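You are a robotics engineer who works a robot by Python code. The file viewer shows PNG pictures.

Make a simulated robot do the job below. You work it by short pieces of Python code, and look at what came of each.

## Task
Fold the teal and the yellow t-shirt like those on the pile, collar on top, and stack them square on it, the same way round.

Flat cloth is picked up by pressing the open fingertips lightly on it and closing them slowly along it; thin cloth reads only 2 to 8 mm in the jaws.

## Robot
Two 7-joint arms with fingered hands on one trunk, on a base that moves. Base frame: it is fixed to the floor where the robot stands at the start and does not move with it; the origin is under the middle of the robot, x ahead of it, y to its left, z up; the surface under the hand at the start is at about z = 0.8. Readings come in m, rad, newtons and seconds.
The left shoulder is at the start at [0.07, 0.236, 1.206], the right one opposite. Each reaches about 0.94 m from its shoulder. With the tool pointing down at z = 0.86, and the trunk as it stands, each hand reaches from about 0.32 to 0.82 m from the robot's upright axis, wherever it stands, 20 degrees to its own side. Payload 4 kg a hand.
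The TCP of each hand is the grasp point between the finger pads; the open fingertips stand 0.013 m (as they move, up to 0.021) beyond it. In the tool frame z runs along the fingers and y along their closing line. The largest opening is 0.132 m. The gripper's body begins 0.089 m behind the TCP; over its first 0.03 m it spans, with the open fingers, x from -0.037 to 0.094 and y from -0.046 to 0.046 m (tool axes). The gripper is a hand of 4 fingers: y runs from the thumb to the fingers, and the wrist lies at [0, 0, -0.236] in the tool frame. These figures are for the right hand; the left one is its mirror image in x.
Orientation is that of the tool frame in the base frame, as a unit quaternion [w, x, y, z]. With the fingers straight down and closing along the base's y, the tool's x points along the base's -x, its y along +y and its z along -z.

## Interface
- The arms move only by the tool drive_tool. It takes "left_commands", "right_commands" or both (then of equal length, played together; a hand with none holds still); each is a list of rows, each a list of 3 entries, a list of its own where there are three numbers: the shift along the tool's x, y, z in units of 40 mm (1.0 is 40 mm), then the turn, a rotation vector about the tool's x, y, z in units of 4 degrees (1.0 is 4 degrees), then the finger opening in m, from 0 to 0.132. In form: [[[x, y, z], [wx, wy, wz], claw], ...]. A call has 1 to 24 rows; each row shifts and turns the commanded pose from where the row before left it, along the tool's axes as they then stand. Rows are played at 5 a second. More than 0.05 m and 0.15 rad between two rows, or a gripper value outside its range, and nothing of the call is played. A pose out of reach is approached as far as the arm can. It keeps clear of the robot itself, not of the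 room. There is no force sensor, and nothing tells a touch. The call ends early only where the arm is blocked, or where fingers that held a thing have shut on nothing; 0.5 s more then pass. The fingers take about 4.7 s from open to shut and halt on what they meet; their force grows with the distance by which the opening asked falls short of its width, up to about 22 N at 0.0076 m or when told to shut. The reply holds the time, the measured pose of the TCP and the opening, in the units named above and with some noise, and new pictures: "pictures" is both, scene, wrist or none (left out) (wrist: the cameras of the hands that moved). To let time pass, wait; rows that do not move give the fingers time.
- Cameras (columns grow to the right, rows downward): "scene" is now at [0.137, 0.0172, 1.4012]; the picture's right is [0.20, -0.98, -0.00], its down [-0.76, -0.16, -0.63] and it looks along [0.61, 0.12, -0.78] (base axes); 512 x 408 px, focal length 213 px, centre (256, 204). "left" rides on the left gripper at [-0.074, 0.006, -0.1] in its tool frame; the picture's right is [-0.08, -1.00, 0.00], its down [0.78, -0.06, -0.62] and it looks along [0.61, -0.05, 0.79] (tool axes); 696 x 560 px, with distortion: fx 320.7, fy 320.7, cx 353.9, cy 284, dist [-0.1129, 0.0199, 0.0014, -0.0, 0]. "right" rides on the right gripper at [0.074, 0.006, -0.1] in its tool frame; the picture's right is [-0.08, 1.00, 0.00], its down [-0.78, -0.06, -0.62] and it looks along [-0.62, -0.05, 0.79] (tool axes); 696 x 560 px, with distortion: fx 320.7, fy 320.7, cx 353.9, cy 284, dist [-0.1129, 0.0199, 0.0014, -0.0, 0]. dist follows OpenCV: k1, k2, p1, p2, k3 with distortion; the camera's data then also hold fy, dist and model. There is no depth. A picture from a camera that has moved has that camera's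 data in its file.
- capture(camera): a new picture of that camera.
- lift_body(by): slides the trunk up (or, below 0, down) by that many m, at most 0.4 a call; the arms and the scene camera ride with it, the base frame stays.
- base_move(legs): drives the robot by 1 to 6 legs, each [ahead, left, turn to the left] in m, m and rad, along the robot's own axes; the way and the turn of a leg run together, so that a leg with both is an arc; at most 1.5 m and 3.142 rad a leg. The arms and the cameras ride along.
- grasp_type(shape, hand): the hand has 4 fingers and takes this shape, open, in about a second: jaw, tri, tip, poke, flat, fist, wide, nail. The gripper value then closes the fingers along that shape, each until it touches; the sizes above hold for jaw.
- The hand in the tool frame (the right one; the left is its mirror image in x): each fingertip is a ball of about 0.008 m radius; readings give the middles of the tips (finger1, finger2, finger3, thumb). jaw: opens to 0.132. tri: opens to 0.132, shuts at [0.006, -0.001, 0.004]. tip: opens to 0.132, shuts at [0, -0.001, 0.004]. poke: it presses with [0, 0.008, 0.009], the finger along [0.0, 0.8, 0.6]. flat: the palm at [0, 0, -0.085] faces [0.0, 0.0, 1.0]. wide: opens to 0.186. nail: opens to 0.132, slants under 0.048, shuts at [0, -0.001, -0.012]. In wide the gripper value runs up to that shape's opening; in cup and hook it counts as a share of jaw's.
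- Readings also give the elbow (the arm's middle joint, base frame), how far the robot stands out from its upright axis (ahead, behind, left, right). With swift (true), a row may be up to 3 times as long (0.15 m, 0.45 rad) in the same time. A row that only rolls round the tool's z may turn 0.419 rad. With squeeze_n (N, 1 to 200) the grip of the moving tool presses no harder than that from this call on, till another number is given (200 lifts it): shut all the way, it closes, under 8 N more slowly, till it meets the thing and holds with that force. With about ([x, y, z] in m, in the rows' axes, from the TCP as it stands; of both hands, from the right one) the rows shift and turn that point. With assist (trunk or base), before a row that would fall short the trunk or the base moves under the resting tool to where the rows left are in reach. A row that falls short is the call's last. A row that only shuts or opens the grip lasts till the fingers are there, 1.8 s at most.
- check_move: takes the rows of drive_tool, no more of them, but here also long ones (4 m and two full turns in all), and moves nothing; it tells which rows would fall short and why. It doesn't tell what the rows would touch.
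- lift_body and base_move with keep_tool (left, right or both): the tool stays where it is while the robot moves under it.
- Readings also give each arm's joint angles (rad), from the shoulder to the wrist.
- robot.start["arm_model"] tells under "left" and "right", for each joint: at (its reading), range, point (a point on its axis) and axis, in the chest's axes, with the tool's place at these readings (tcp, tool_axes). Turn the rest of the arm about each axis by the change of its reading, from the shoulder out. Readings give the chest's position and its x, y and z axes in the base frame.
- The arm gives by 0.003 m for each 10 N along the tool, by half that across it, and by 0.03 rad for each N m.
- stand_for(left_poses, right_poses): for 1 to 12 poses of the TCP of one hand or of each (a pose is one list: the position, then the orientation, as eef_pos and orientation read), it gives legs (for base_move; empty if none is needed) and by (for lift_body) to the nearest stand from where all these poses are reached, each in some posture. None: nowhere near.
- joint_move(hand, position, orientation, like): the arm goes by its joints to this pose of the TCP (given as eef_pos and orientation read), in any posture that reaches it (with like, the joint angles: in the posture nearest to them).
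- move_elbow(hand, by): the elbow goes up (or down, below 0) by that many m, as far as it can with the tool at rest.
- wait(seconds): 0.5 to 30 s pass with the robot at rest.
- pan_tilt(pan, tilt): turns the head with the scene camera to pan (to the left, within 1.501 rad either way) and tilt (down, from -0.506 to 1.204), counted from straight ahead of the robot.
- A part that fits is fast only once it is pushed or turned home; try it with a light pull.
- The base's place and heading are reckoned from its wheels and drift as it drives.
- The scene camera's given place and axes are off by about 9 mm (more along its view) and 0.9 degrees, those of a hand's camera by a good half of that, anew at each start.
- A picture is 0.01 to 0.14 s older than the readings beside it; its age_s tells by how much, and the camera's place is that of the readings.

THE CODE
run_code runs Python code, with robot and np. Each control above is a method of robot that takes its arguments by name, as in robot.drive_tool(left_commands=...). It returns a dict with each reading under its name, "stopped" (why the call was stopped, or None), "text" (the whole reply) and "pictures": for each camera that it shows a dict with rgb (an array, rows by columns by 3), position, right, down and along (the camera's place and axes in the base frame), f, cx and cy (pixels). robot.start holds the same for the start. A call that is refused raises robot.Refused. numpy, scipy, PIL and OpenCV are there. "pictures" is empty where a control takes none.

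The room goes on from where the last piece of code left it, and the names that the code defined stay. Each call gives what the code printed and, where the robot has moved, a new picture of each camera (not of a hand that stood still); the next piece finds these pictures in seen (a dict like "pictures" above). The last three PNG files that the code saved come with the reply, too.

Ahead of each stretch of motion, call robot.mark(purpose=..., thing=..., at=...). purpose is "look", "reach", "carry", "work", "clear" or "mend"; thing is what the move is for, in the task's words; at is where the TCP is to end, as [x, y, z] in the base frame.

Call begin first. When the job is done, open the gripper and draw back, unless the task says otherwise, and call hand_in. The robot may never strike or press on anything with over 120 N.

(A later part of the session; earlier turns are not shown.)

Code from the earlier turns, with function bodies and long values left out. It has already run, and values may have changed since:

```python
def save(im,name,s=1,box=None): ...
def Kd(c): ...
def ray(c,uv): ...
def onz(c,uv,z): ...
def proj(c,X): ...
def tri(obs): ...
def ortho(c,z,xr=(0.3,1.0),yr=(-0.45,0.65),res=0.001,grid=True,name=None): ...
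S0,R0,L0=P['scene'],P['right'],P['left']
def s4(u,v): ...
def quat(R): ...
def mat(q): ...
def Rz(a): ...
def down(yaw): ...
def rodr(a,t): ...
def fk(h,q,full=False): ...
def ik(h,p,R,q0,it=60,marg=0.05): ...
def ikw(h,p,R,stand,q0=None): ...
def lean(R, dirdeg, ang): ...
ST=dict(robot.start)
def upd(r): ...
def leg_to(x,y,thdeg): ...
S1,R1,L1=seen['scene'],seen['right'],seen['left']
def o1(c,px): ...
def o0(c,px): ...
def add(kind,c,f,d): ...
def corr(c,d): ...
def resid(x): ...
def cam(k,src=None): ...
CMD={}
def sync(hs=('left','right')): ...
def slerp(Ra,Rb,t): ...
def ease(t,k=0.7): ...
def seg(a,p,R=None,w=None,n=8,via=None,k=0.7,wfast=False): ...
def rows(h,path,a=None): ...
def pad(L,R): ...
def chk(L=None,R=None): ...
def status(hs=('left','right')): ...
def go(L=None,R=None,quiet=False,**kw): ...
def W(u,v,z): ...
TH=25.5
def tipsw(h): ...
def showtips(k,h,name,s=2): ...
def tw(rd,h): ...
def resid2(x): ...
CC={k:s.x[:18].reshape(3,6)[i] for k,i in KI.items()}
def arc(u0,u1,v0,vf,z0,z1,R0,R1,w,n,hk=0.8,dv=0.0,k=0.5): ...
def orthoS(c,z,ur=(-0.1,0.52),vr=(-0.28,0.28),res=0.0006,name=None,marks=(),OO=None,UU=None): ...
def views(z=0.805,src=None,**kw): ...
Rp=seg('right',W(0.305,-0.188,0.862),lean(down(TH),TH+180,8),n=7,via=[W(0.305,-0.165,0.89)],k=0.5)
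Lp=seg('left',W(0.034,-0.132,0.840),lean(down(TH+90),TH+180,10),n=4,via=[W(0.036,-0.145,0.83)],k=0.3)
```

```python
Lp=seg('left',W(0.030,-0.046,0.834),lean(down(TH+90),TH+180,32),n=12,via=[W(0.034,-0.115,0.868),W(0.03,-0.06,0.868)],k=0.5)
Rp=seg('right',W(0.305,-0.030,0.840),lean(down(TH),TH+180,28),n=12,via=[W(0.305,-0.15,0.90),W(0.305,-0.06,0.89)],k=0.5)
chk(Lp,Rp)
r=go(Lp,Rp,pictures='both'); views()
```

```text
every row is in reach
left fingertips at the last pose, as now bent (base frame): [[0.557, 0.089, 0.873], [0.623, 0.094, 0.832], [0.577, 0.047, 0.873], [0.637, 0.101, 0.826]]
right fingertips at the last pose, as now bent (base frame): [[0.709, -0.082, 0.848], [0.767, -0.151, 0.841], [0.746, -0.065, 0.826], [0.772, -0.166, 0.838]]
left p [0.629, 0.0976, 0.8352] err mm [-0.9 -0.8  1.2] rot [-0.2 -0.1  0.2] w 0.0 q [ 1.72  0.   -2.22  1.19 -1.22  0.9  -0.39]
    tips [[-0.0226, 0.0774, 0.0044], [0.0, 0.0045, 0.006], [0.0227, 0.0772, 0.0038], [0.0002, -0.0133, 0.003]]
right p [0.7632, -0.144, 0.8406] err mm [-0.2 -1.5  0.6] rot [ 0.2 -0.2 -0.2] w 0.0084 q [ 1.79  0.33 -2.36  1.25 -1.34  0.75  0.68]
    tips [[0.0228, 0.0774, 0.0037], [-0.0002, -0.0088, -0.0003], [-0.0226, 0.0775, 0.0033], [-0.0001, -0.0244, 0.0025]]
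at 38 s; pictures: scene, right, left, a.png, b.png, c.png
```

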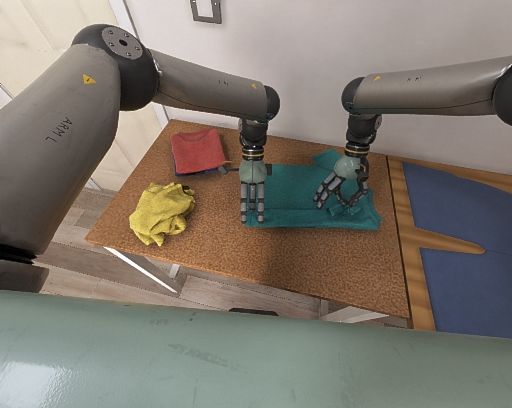

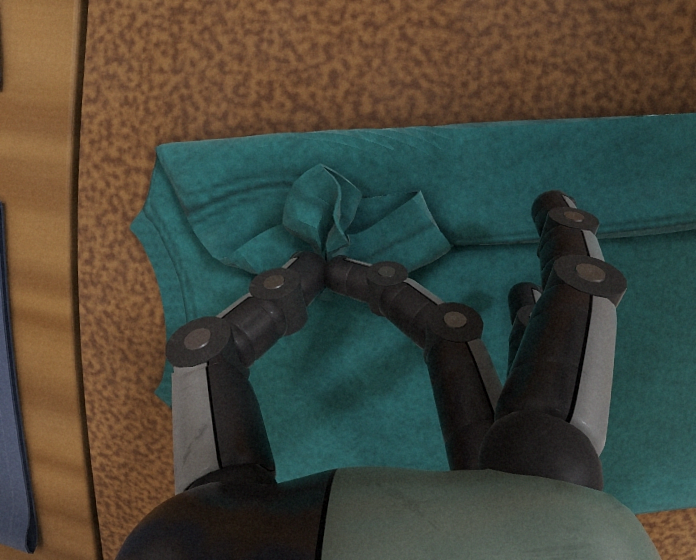

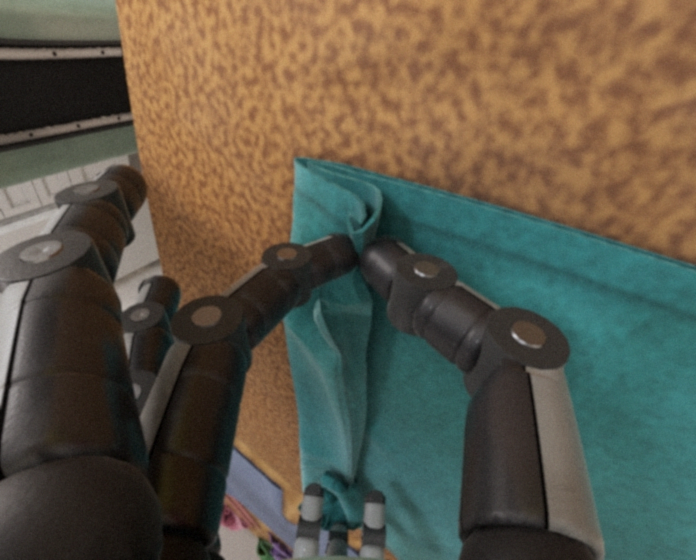

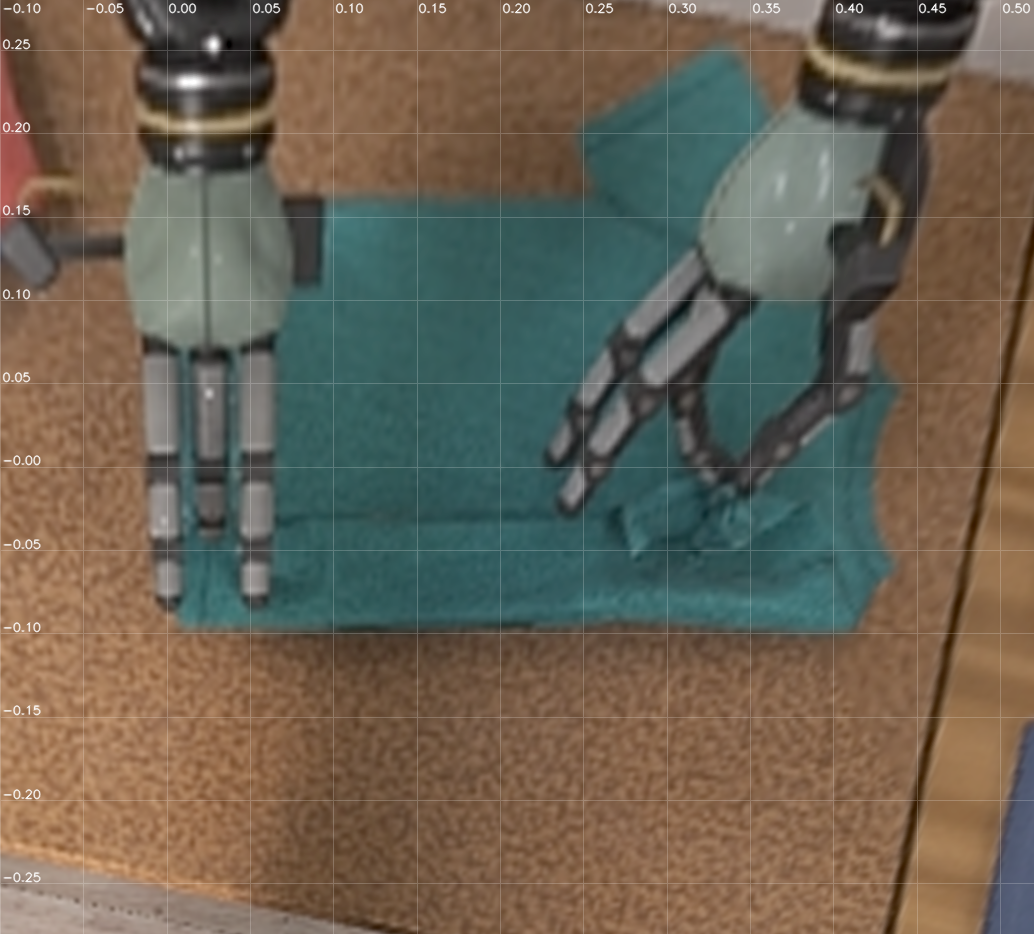

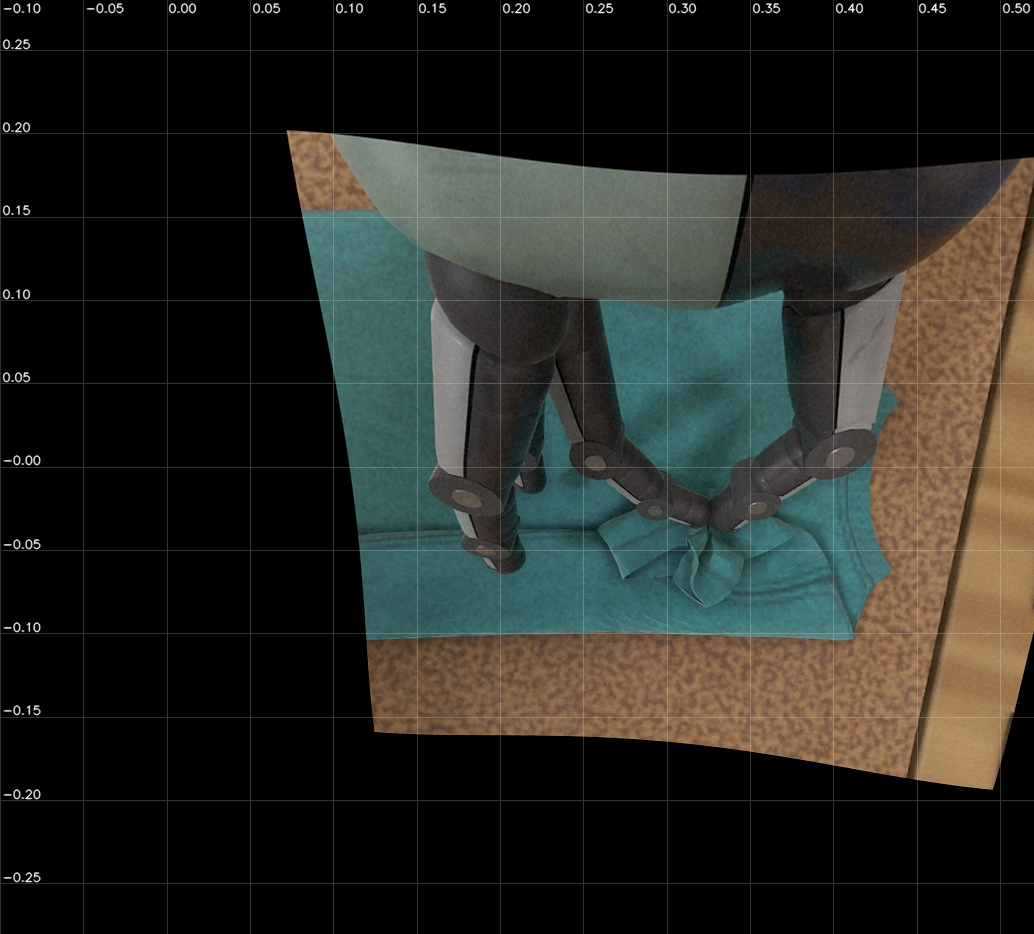

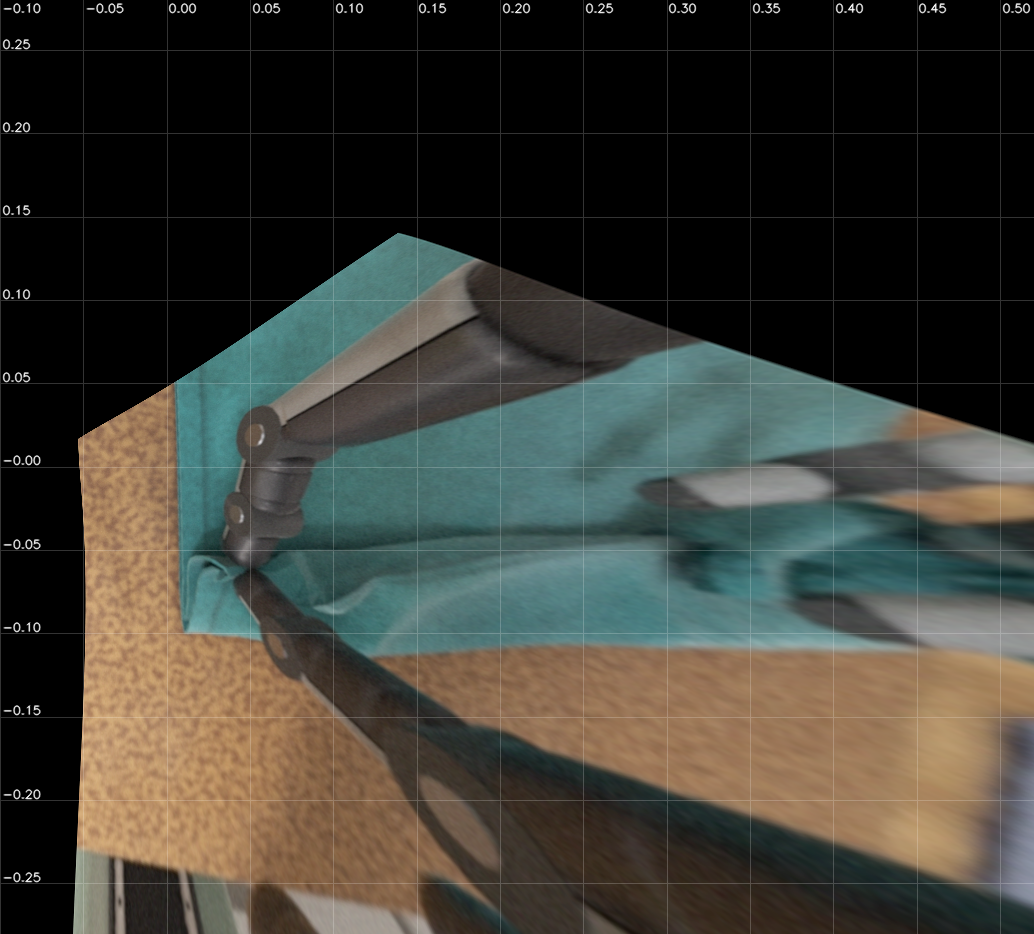

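```python
Lp=seg('left',W(0.028,-0.031,0.829),n=3,k=0.3)
Rp=seg('right',W(0.305,-0.016,0.838),n=3,k=0.3)
r=go(Lp,Rp,quiet=True)
robot.mark(purpose='clear',thing='teal t-shirt',at=W(0.31,0.02,0.90).tolist())
Lp=seg('left',W(0.028,-0.016,0.832),w=0.02,n=5,k=0); Rp=seg('right',W(0.318,-0.014,0.838),w=0.032,n=5,k=0)
Lp+=seg(Lp[-1],W(0.03,0.04,0.90),lean(down(TH+90),TH+180,15),w=0.028,n=6,via=[W(0.028,0.015,0.84)],k=0.4)
Rp+=seg(Rp[-1],W(0.318,0.02,0.91),lean(down(TH),TH+180,8),w=0.036,n=6,k=0.4)
r=go(Lp,Rp,pictures='both'); views()
```

```text
left p [0.7063, 0.1346, 0.9018] err mm [-1.1 -1.1  1.8] rot [ 0.   0.2 -0.1] w 0.027 q [ 1.88  0.02 -2.2   1.18 -1.21  0.76 -0.38]
    tips [[-0.0228, 0.1022, -0.013], [-0.0004, 0.0214, 0.0042], [0.0226, 0.1006, -0.0118], [0.0006, -0.0225, 0.0033]]
right p [0.8141, -0.1342, 0.9103] err mm [-0.  -1.6  0.3] rot [ 0.   0.  -0.1] w 0.0357 q [ 2.    0.54 -2.25  1.53 -1.24  0.48  0.84]
    tips [[0.0234, 0.1032, -0.0119], [0.0001, 0.0262, 0.0053], [-0.0232, 0.1027, -0.0117], [0.0004, -0.0261, 0.0037]]
at 41 s; pictures: scene, right, left, a.png, b.png, c.png
```

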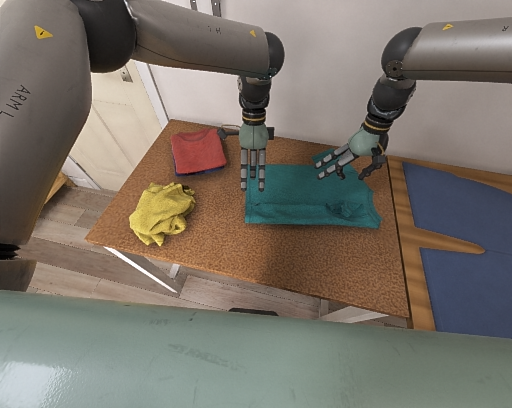

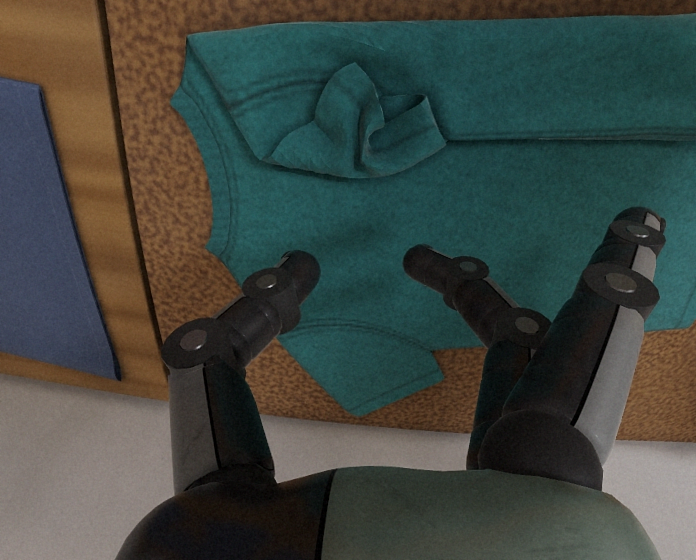

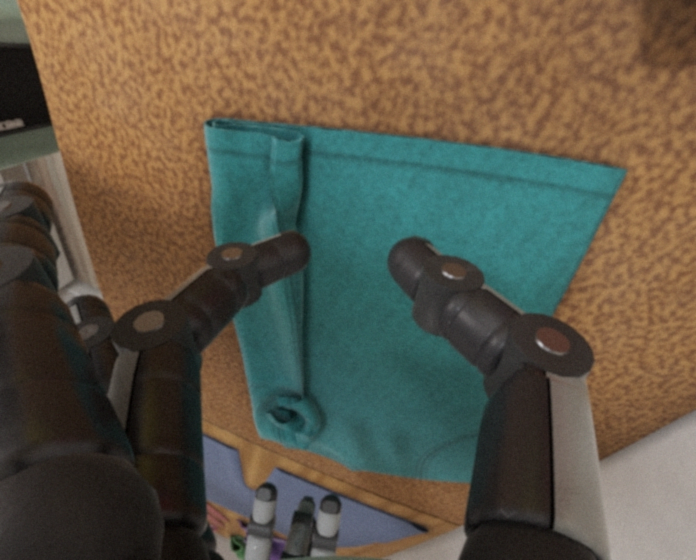

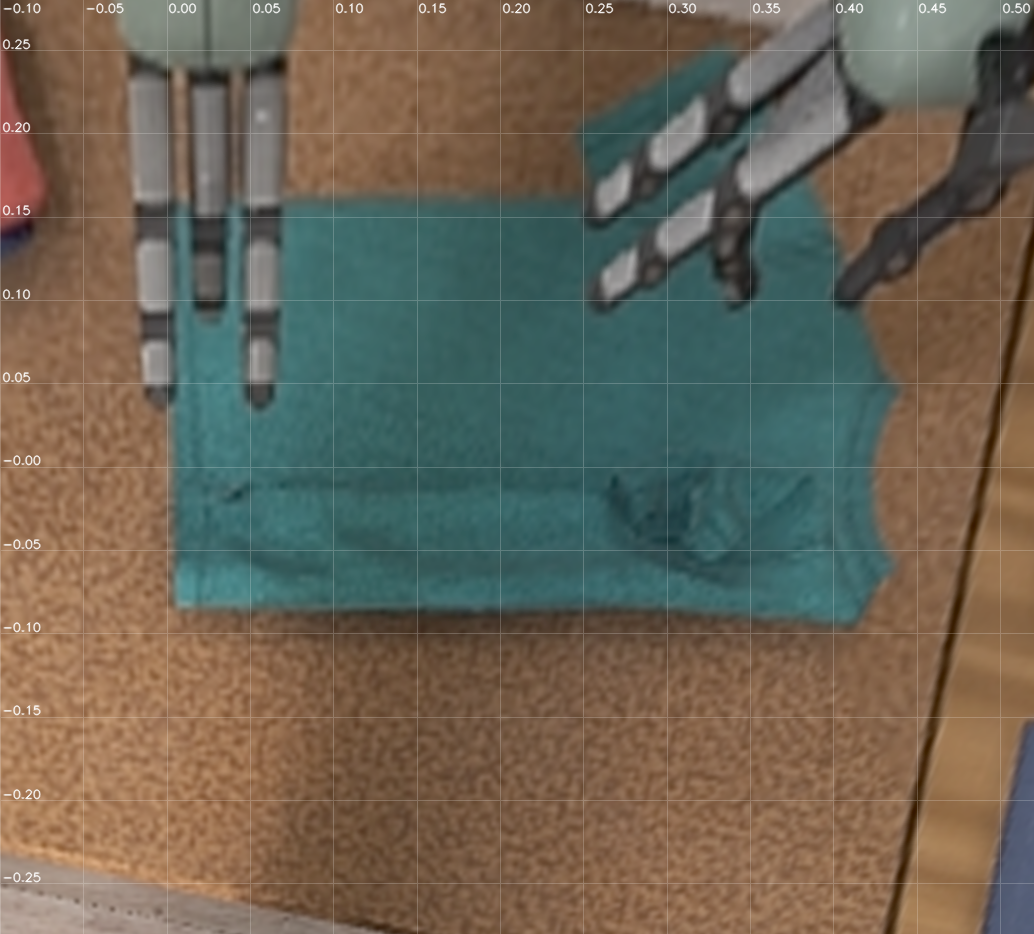

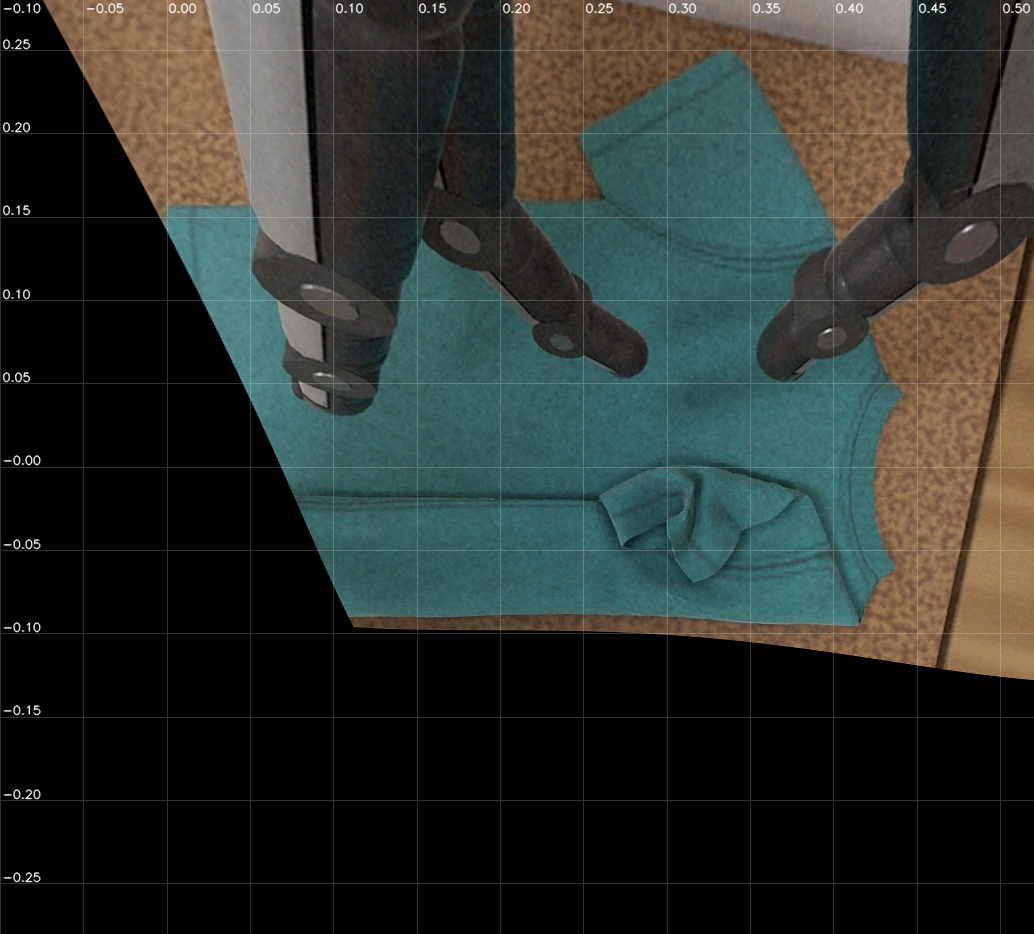

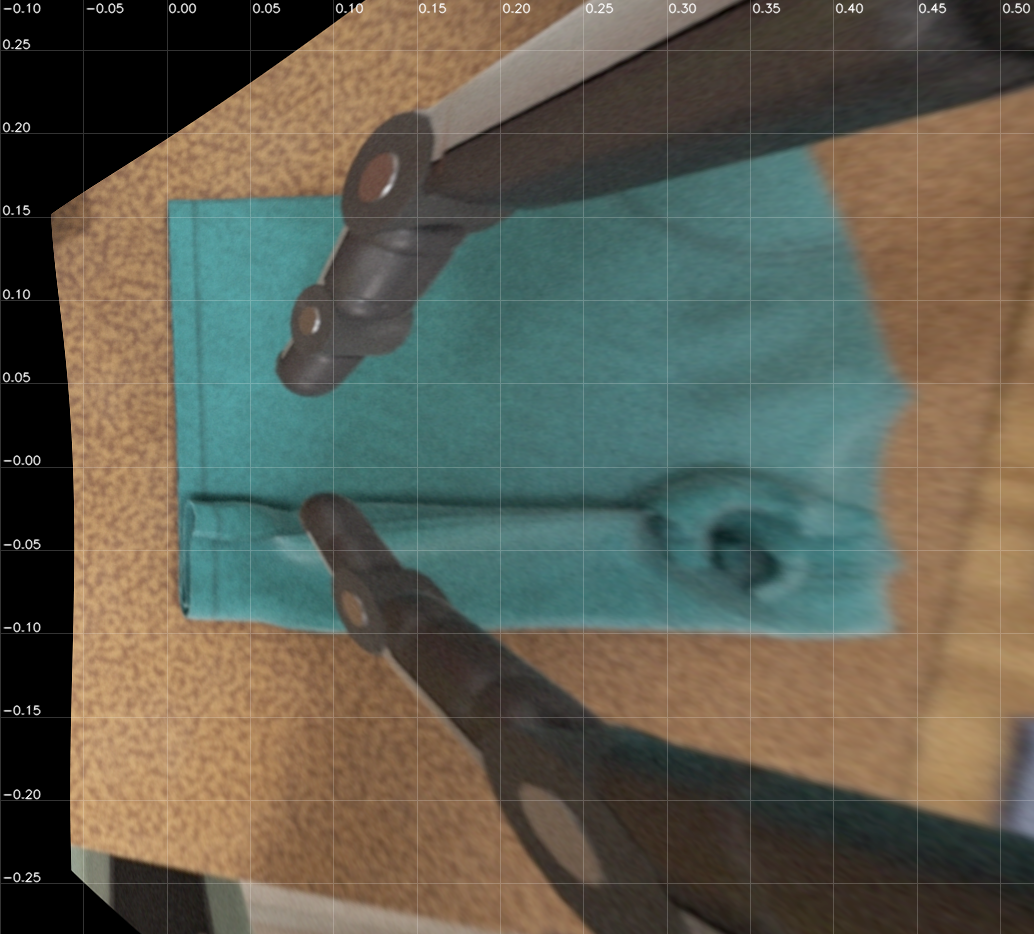

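```python
cS0,cL0,cR0,cS1,cR1=corr(S0,CC['scene']),corr(L0,CC['left']),corr(R0,CC['right']),corr(S1,CC['scene']),corr(R1,CC['right'])
print(tri([(cS0,(238,339)),(cL0,(362,160))]),tri([(cS0,(283,346)),(cL0,(455,151))]))
for uv in [(455,151),(486,208),(466,262),(326,195),(362,160),(328,240)]: print(onz(cL0,uv,0.15),end=' ')
print()
for uv in [(338,322),(323,305),(185,315)]: print(onz(cS0,uv,0.0),end=' ')
print(onz(cR0,(275,62),0))
# switch on the wall
print(tri([(cS0,(196,51)),(cS1,(222,23))]),tri([(cS0,(192,19)),(cS1,(219,-6))]))
save(S0['rgb'],'a.png',4,(130,0,260,150)); save(S1['rgb'],'b.png',4,(130,0,260,150)); save(S0['rgb'],'c.png',3,(90,230,450,408))
```

```text
(array([0.246, 0.133, 0.233]), [array([-7.7,  1. ]), array([12. , -2.8])]) (array([ 0.273, -0.115,  0.179]), [array([-0.,  0.]), array([ 0., -0.])])
[ 0.266 -0.124  0.15 ] [ 0.087 -0.282  0.15 ] [-0.14  -0.274  0.15 ] [0.086 0.273 0.15 ] [0.211 0.163 0.15 ] [-0.087  0.261  0.15 ] 
[ 0.47  -0.438  0.   ] [ 0.547 -0.352  0.   ] [0.338 0.451 0.   ] [ 0.475 -0.414  0.   ]
(array([0.986, 0.384, 1.142]), [array([-0.1, -0.3]), array([0.1, 0.4])]) (array([0.931, 0.352, 1.23 ]), [array([1.6, 4.2]), array([-1.5, -5.6])])
at 41 s; pictures: a.png, b.png, c.png
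```

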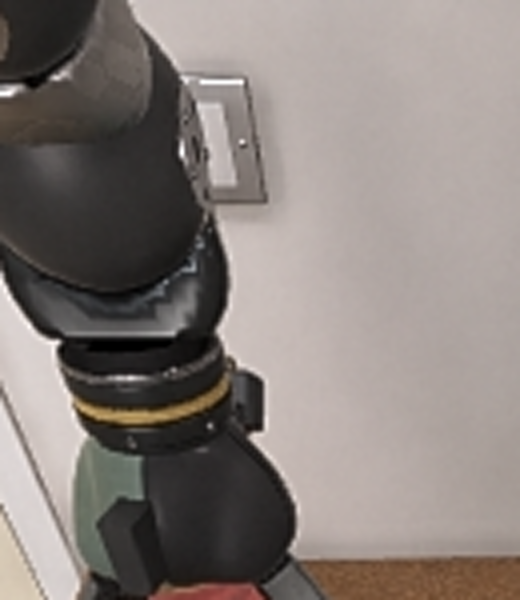

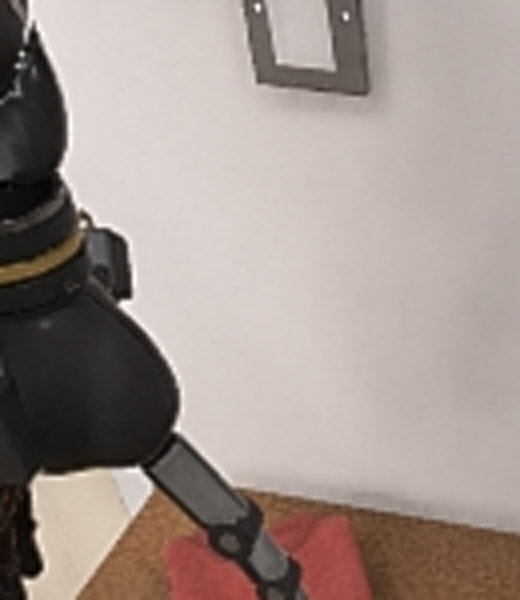

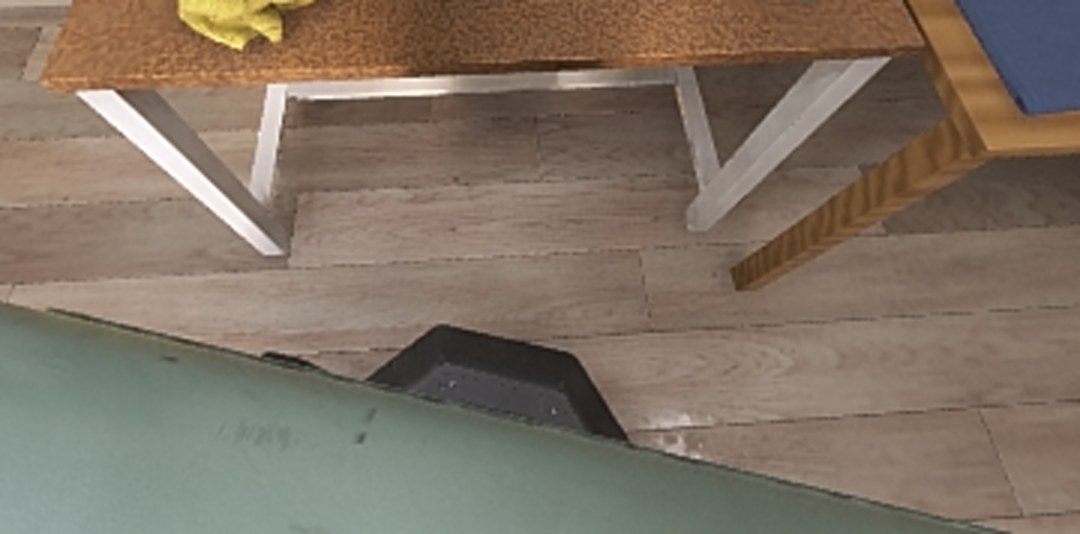

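```python
R115=down(TH+90)
Lp=seg('left',W(0.022,0.143,0.83),R115,w=0.028,n=12,via=[W(0.022,0.13,0.89)],wfast=True)
Rp=seg('right',W(0.335,0.168,0.83),R115,w=0.036,n=12,via=[W(0.33,0.14,0.91)],k=0.1,wfast=True)
Lp+=seg(Lp[-1],W(0.022,0.143,0.8165),n=2); Rp+=seg(Rp[-1],W(0.335,0.168,0.8165),n=2)
chk(Lp,Rp)
robot.mark(purpose='reach',thing='teal t-shirt, far hem corner and sleeve',at=Rp[-1][0].tolist())
r=go(Lp,Rp,pictures='both')
```

```text
every row is in reach
left fingertips at the last pose, as now bent (base frame): [[0.694, 0.163, 0.83], [0.776, 0.177, 0.813], [0.714, 0.122, 0.829], [0.817, 0.196, 0.814]]
right fingertips at the last pose, as now bent (base frame): [[0.871, -0.15, 0.829], [0.931, -0.096, 0.812], [0.852, -0.108, 0.829], [0.979, -0.073, 0.813]]
left p [0.7956, 0.1867, 0.8186] err mm [-1.2 -0.8  2.1] rot [ 0.   0.3 -0. ] w 0.0277 q [ 1.68 -0.06 -2.24  0.86 -1.09  0.51 -0.5 ]
    tips [[-0.0228, 0.1022, -0.013], [-0.0004, 0.0214, 0.0042], [0.0226, 0.1006, -0.0118], [-0.0001, -0.0245, 0.0036]]
right p [0.9545, -0.0849, 0.8178] err mm [-0.4 -1.1  1.3] rot [-0.1  0.1 -0.1] w 0.0357 q [ 1.63  0.19 -2.32  0.64 -1.11  0.6  -1.06]
    tips [[0.0234, 0.1032, -0.0119], [0.0001, 0.0262, 0.0053], [-0.0232, 0.1027, -0.0117], [0.0004, -0.0261, 0.0037]]
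at 45 s; pictures: scene, right, left
```

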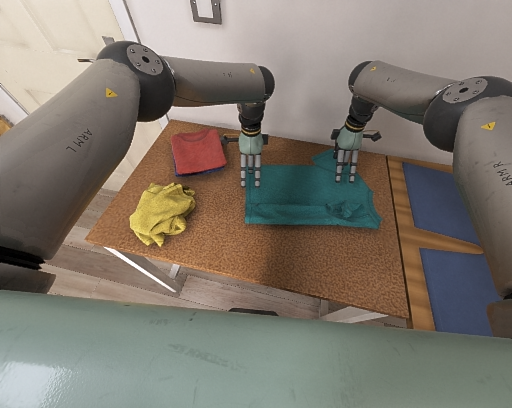

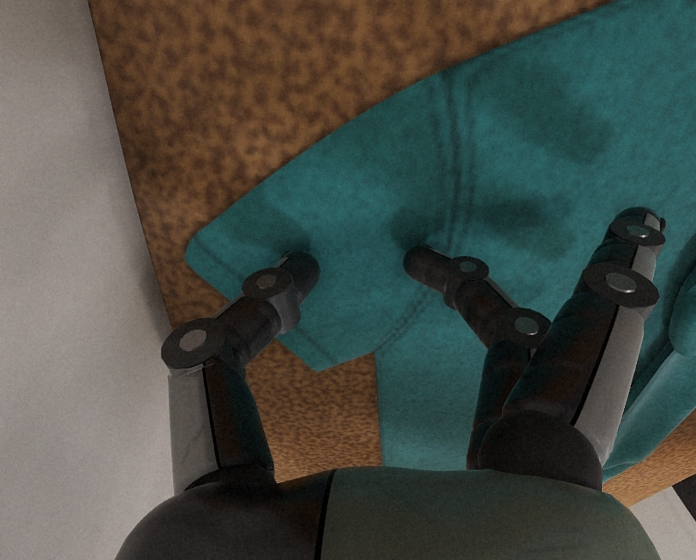

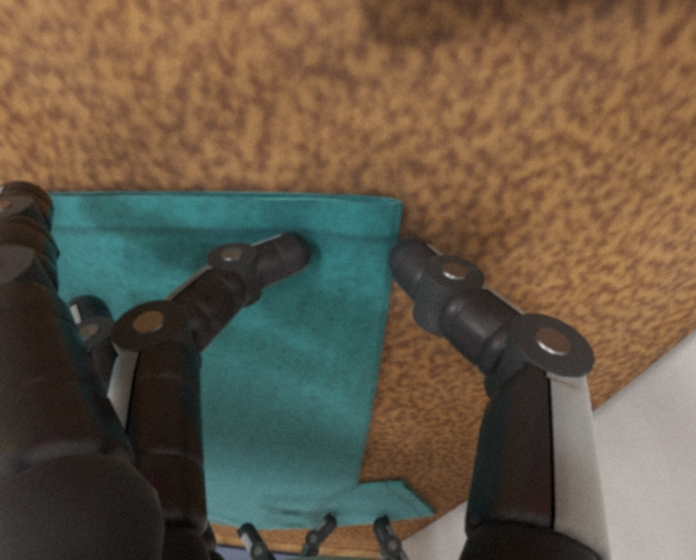

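```python
robot.mark(purpose='work',thing='teal t-shirt, pinch far side',at=W(0.335,0.156,0.815).tolist())
Lp=seg('left',W(0.022,0.141,0.8145),n=2); Rp=seg('right',W(0.335,0.168,0.8138),n=2)
r=go(Lp,Rp)
Lp=seg('left',W(0.022,0.134,0.815),w=0,n=7,k=0); Rp=seg('right',W(0.335,0.157,0.8145),w=0,n=7,k=0)
r=go(Lp+[Lp[-1]]*3,Rp+[Rp[-1]]*3)
```

```text
left p [0.7938, 0.1857, 0.8182] err mm [-1.2 -0.9  3.7] rot [ 0.   0.3 -0. ] w 0.0262 q [ 1.68 -0.05 -2.24  0.88 -1.09  0.5  -0.49]
    tips [[-0.0228, 0.1022, -0.013], [-0.0005, 0.0193, 0.0046], [0.0226, 0.1006, -0.0118], [-0.0001, -0.0245, 0.0036]]
right p [0.9547, -0.0843, 0.8145] err mm [-0.2 -0.5  0.7] rot [-0.1  0.1 -0.1] w 0.0357 q [ 1.62  0.18 -2.33  0.63 -1.11  0.61 -1.06]
    tips [[0.0234, 0.1032, -0.0119], [0.0001, 0.0262, 0.0053], [-0.0232, 0.1027, -0.0117], [0.0004, -0.0261, 0.0037]]
left p [0.7878, 0.1826, 0.8169] err mm [-0.9 -1.   1.9] rot [ 0.1  0.2 -0. ] w 0.0114 q [ 1.68 -0.02 -2.21  0.93 -1.09  0.46 -0.47]
    tips [[-0.023, 0.0783, 0.0033], [-0.0001, 0.0054, 0.0017], [0.0232, 0.0837, 0.0018], [-0.0007, -0.0118, 0.0016]]
right p [0.944, -0.0897, 0.8151] err mm [-1.  -1.2  0.6] rot [-0.1  0.1 -0.1] w 0.0 q [ 1.65  0.26 -2.26  0.77 -1.12  0.52 -1.03]
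    tips [[0.0229, 0.1025, -0.0118], [0.0002, 0.0047, 0.0075], [-0.023, 0.1016, -0.012], [-0.0002, -0.0078, 0.0056]]
at 49 s; pictures: scene, right, left
```

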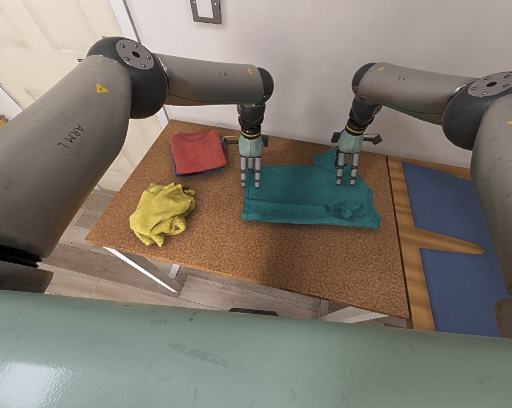

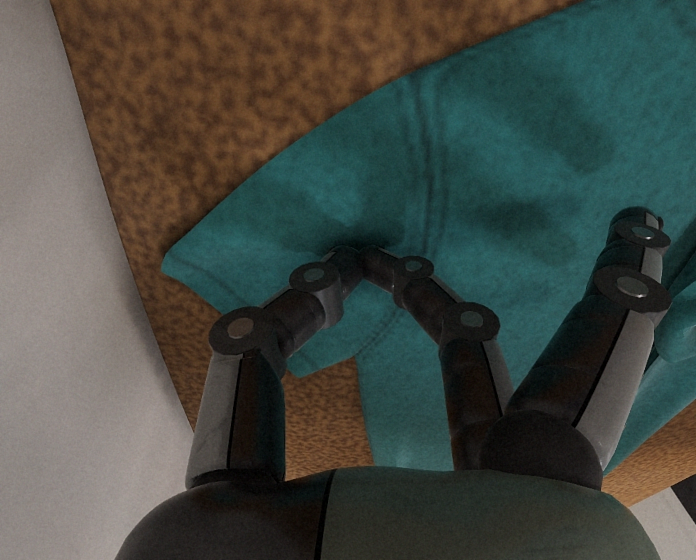

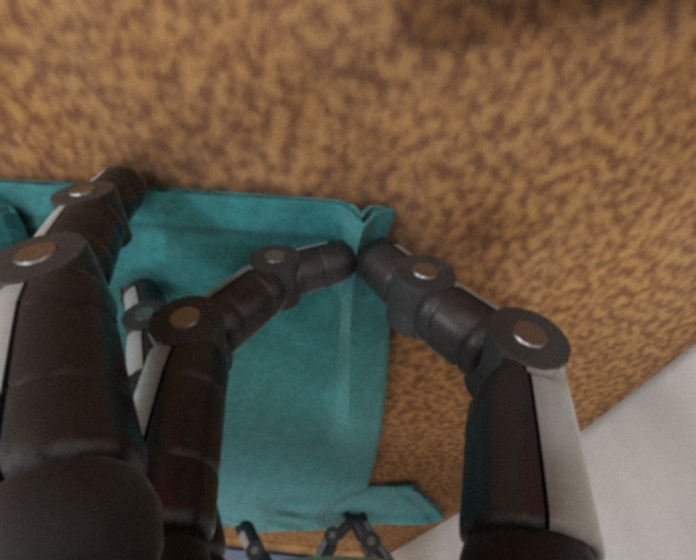

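```python
def zerr(h): return ST[h+'_eef_pos'][2]-CMD[h][0][2]
def touch(hs,base,step=0.002,need=0.0013,zmin=0.805):
    todo=list(hs)
    while todo:
        todo=[h for h in todo if zerr(h)-base[h]<need and CMD[h][0][2]-step>zmin]
        if not todo: break
        P_={h:seg(h,CMD[h][0]-[0,0,step],n=1) for h in todo}
        go(P_.get('left'),P_.get('right'),quiet=True)
        print({h:(round(CMD[h][0][2],4),round(zerr(h)*1000,1)) for h in todo})
robot.mark(purpose='mend',thing='teal t-shirt, far sleeve: pinch again',at=W(0.335,0.157,0.811).tolist())
Rp=seg('right',W(0.335,0.168,0.8155),w=0.036,n=6,k=0,wfast=True)
Rp+=seg(Rp[-1],W(0.335,0.168,0.8115),n=2)
r=go(None,Rp)
touch(['right'],{'right':0.0005}); status(['right'])
```

```text
right p [0.9542, -0.0849, 0.8128] err mm [-0.7 -1.1  1.3] rot [-0.1  0.1 -0.1] w 0.0353 q [ 1.62  0.19 -2.32  0.64 -1.11  0.6  -1.06]
    tips [[0.023, 0.1024, -0.0128], [-0.0002, 0.025, 0.0049], [-0.0232, 0.1034, -0.0127], [-0.0002, -0.0279, 0.0043]]
{'right': (np.float64(0.8095), np.float64(2.8))}
right p [0.9544, -0.0847, 0.8123] err mm [-0.5 -0.9  2.8] rot [-0.1  0.1 -0.1] w 0.0365 q [ 1.61  0.18 -2.32  0.63 -1.11  0.61 -1.06]
    tips [[0.023, 0.1024, -0.0128], [0.0001, 0.0257, 0.005], [-0.0232, 0.1034, -0.0127], [-0.0002, -0.0279, 0.0043]]
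at 51 s; pictures: scene, right
```

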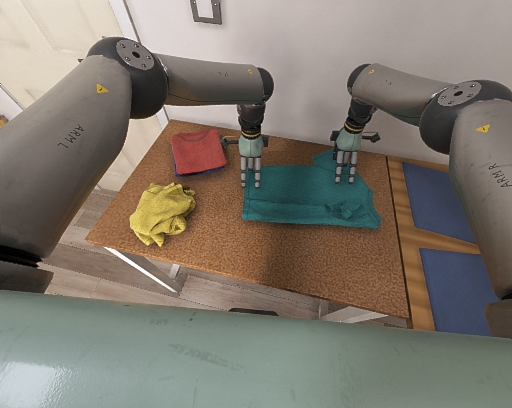

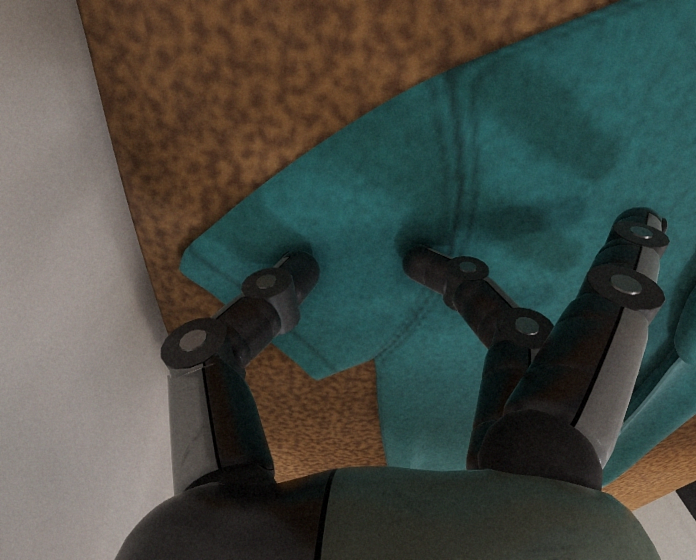

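```python
Rp=seg('right',W(0.335,0.159,0.8108),w=0,n=7,k=0)
r=go(None,Rp+[Rp[-1]]*3)
```

```text
right p [0.946, -0.089, 0.8121] err mm [-0.8 -1.3  1.3] rot [-0.1  0.1 -0.1] w 0.0099 q [ 1.64  0.24 -2.27  0.74 -1.12  0.52 -1.03]
    tips [[0.0227, 0.0836, 0.0019], [-0.0002, 0.0033, 0.0003], [-0.0228, 0.0843, 0.0024], [-0.0006, -0.0113, 0.002]]
at 53 s; pictures: scene, right
```

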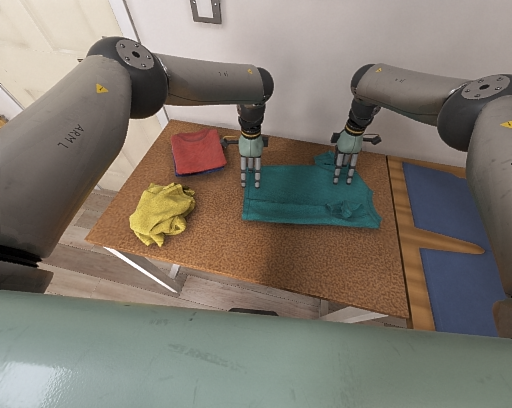

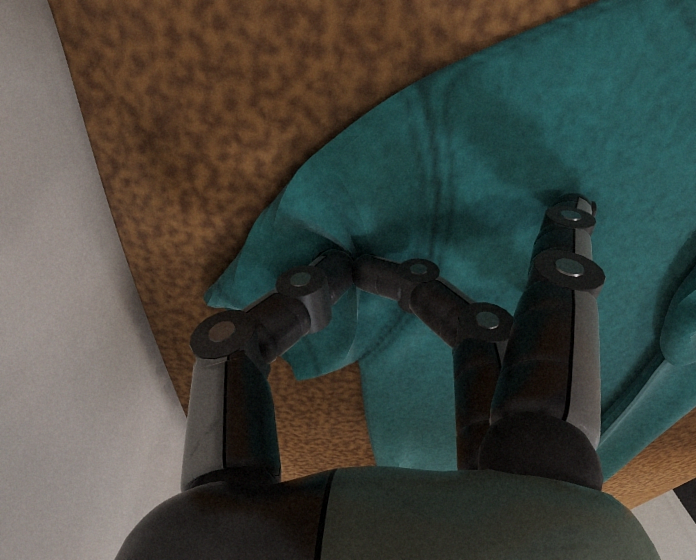

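```python
robot.mark(purpose='work',thing='teal t-shirt, fold far side in',at=W(0.335,0.015,0.836).tolist())
Rf=lean(R115,TH,8)
FL=seg('left',W(0.022,0.048,0.834),Rf,n=12,via=[W(0.022,0.125,0.862),W(0.022,0.065,0.872)],k=0.5)
FR=seg('right',W(0.335,0.028,0.838),Rf,n=12,via=[W(0.335,0.15,0.885),W(0.335,0.055,0.895)],k=0.5)
r=go(FL[:5],FR[:5],pictures='both')
```

```text
left p [0.7604, 0.1695, 0.855] err mm [-2.2 -1.6  2.2] rot [ 0.   0.1 -0.2] w 0.0114 q [ 1.78  0.11 -2.11  1.25 -1.12  0.3  -0.33]
    tips [[-0.023, 0.0783, 0.0033], [-0.0001, 0.0054, 0.0017], [0.0232, 0.0837, 0.0018], [-0.0007, -0.0118, 0.0016]]
right p [0.9071, -0.1077, 0.8702] err mm [-2.1 -2.   1.6] rot [-0.1  0.3  0. ] w 0.0061 q [ 1.79  0.51 -2.09  1.23 -1.2   0.28 -0.9 ]
    tips [[0.0227, 0.0836, 0.0019], [0.0, 0.0016, 0.001], [-0.0228, 0.0843, 0.0024], [0.0007, -0.0082, 0.0021]]
at 56 s; pictures: scene, right, left
```

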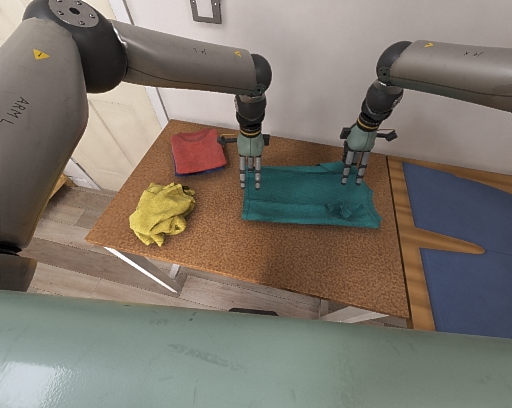

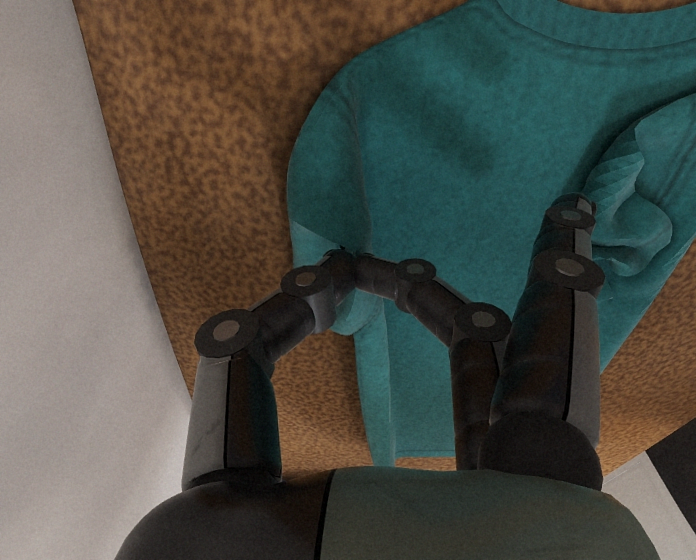

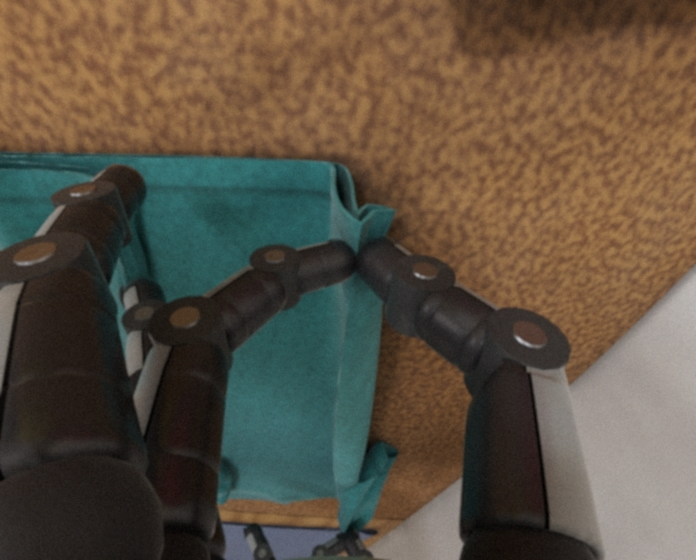

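```python
r=go(FL[5:],FR[5:],pictures='both'); views(vr=(-0.2,0.2))
```

```text
left p [0.71, 0.1448, 0.8365] err mm [-1.1 -1.5  2.5] rot [ 0.2  0.1 -0.3] w 0.0114 q [ 1.78  0.2  -2.06  1.59 -1.1   0.06 -0.12]
    tips [[-0.023, 0.0783, 0.0033], [-0.0001, 0.0054, 0.0017], [0.0232, 0.0837, 0.0018], [-0.0007, -0.0118, 0.0016]]
right p [0.828, -0.1456, 0.8382] err mm [-0.7 -1.2  0.2] rot [-0.1  0.3  0.1] w 0.0061 q [ 1.81  0.77 -2.09  1.74 -1.11  0.   -0.69]
    tips [[0.0227, 0.0836, 0.0019], [0.0, 0.0016, 0.001], [-0.0228, 0.0843, 0.0024], [0.0007, -0.0082, 0.0021]]
at 58 s; pictures: scene, right, left, a.png, b.png, c.png
```

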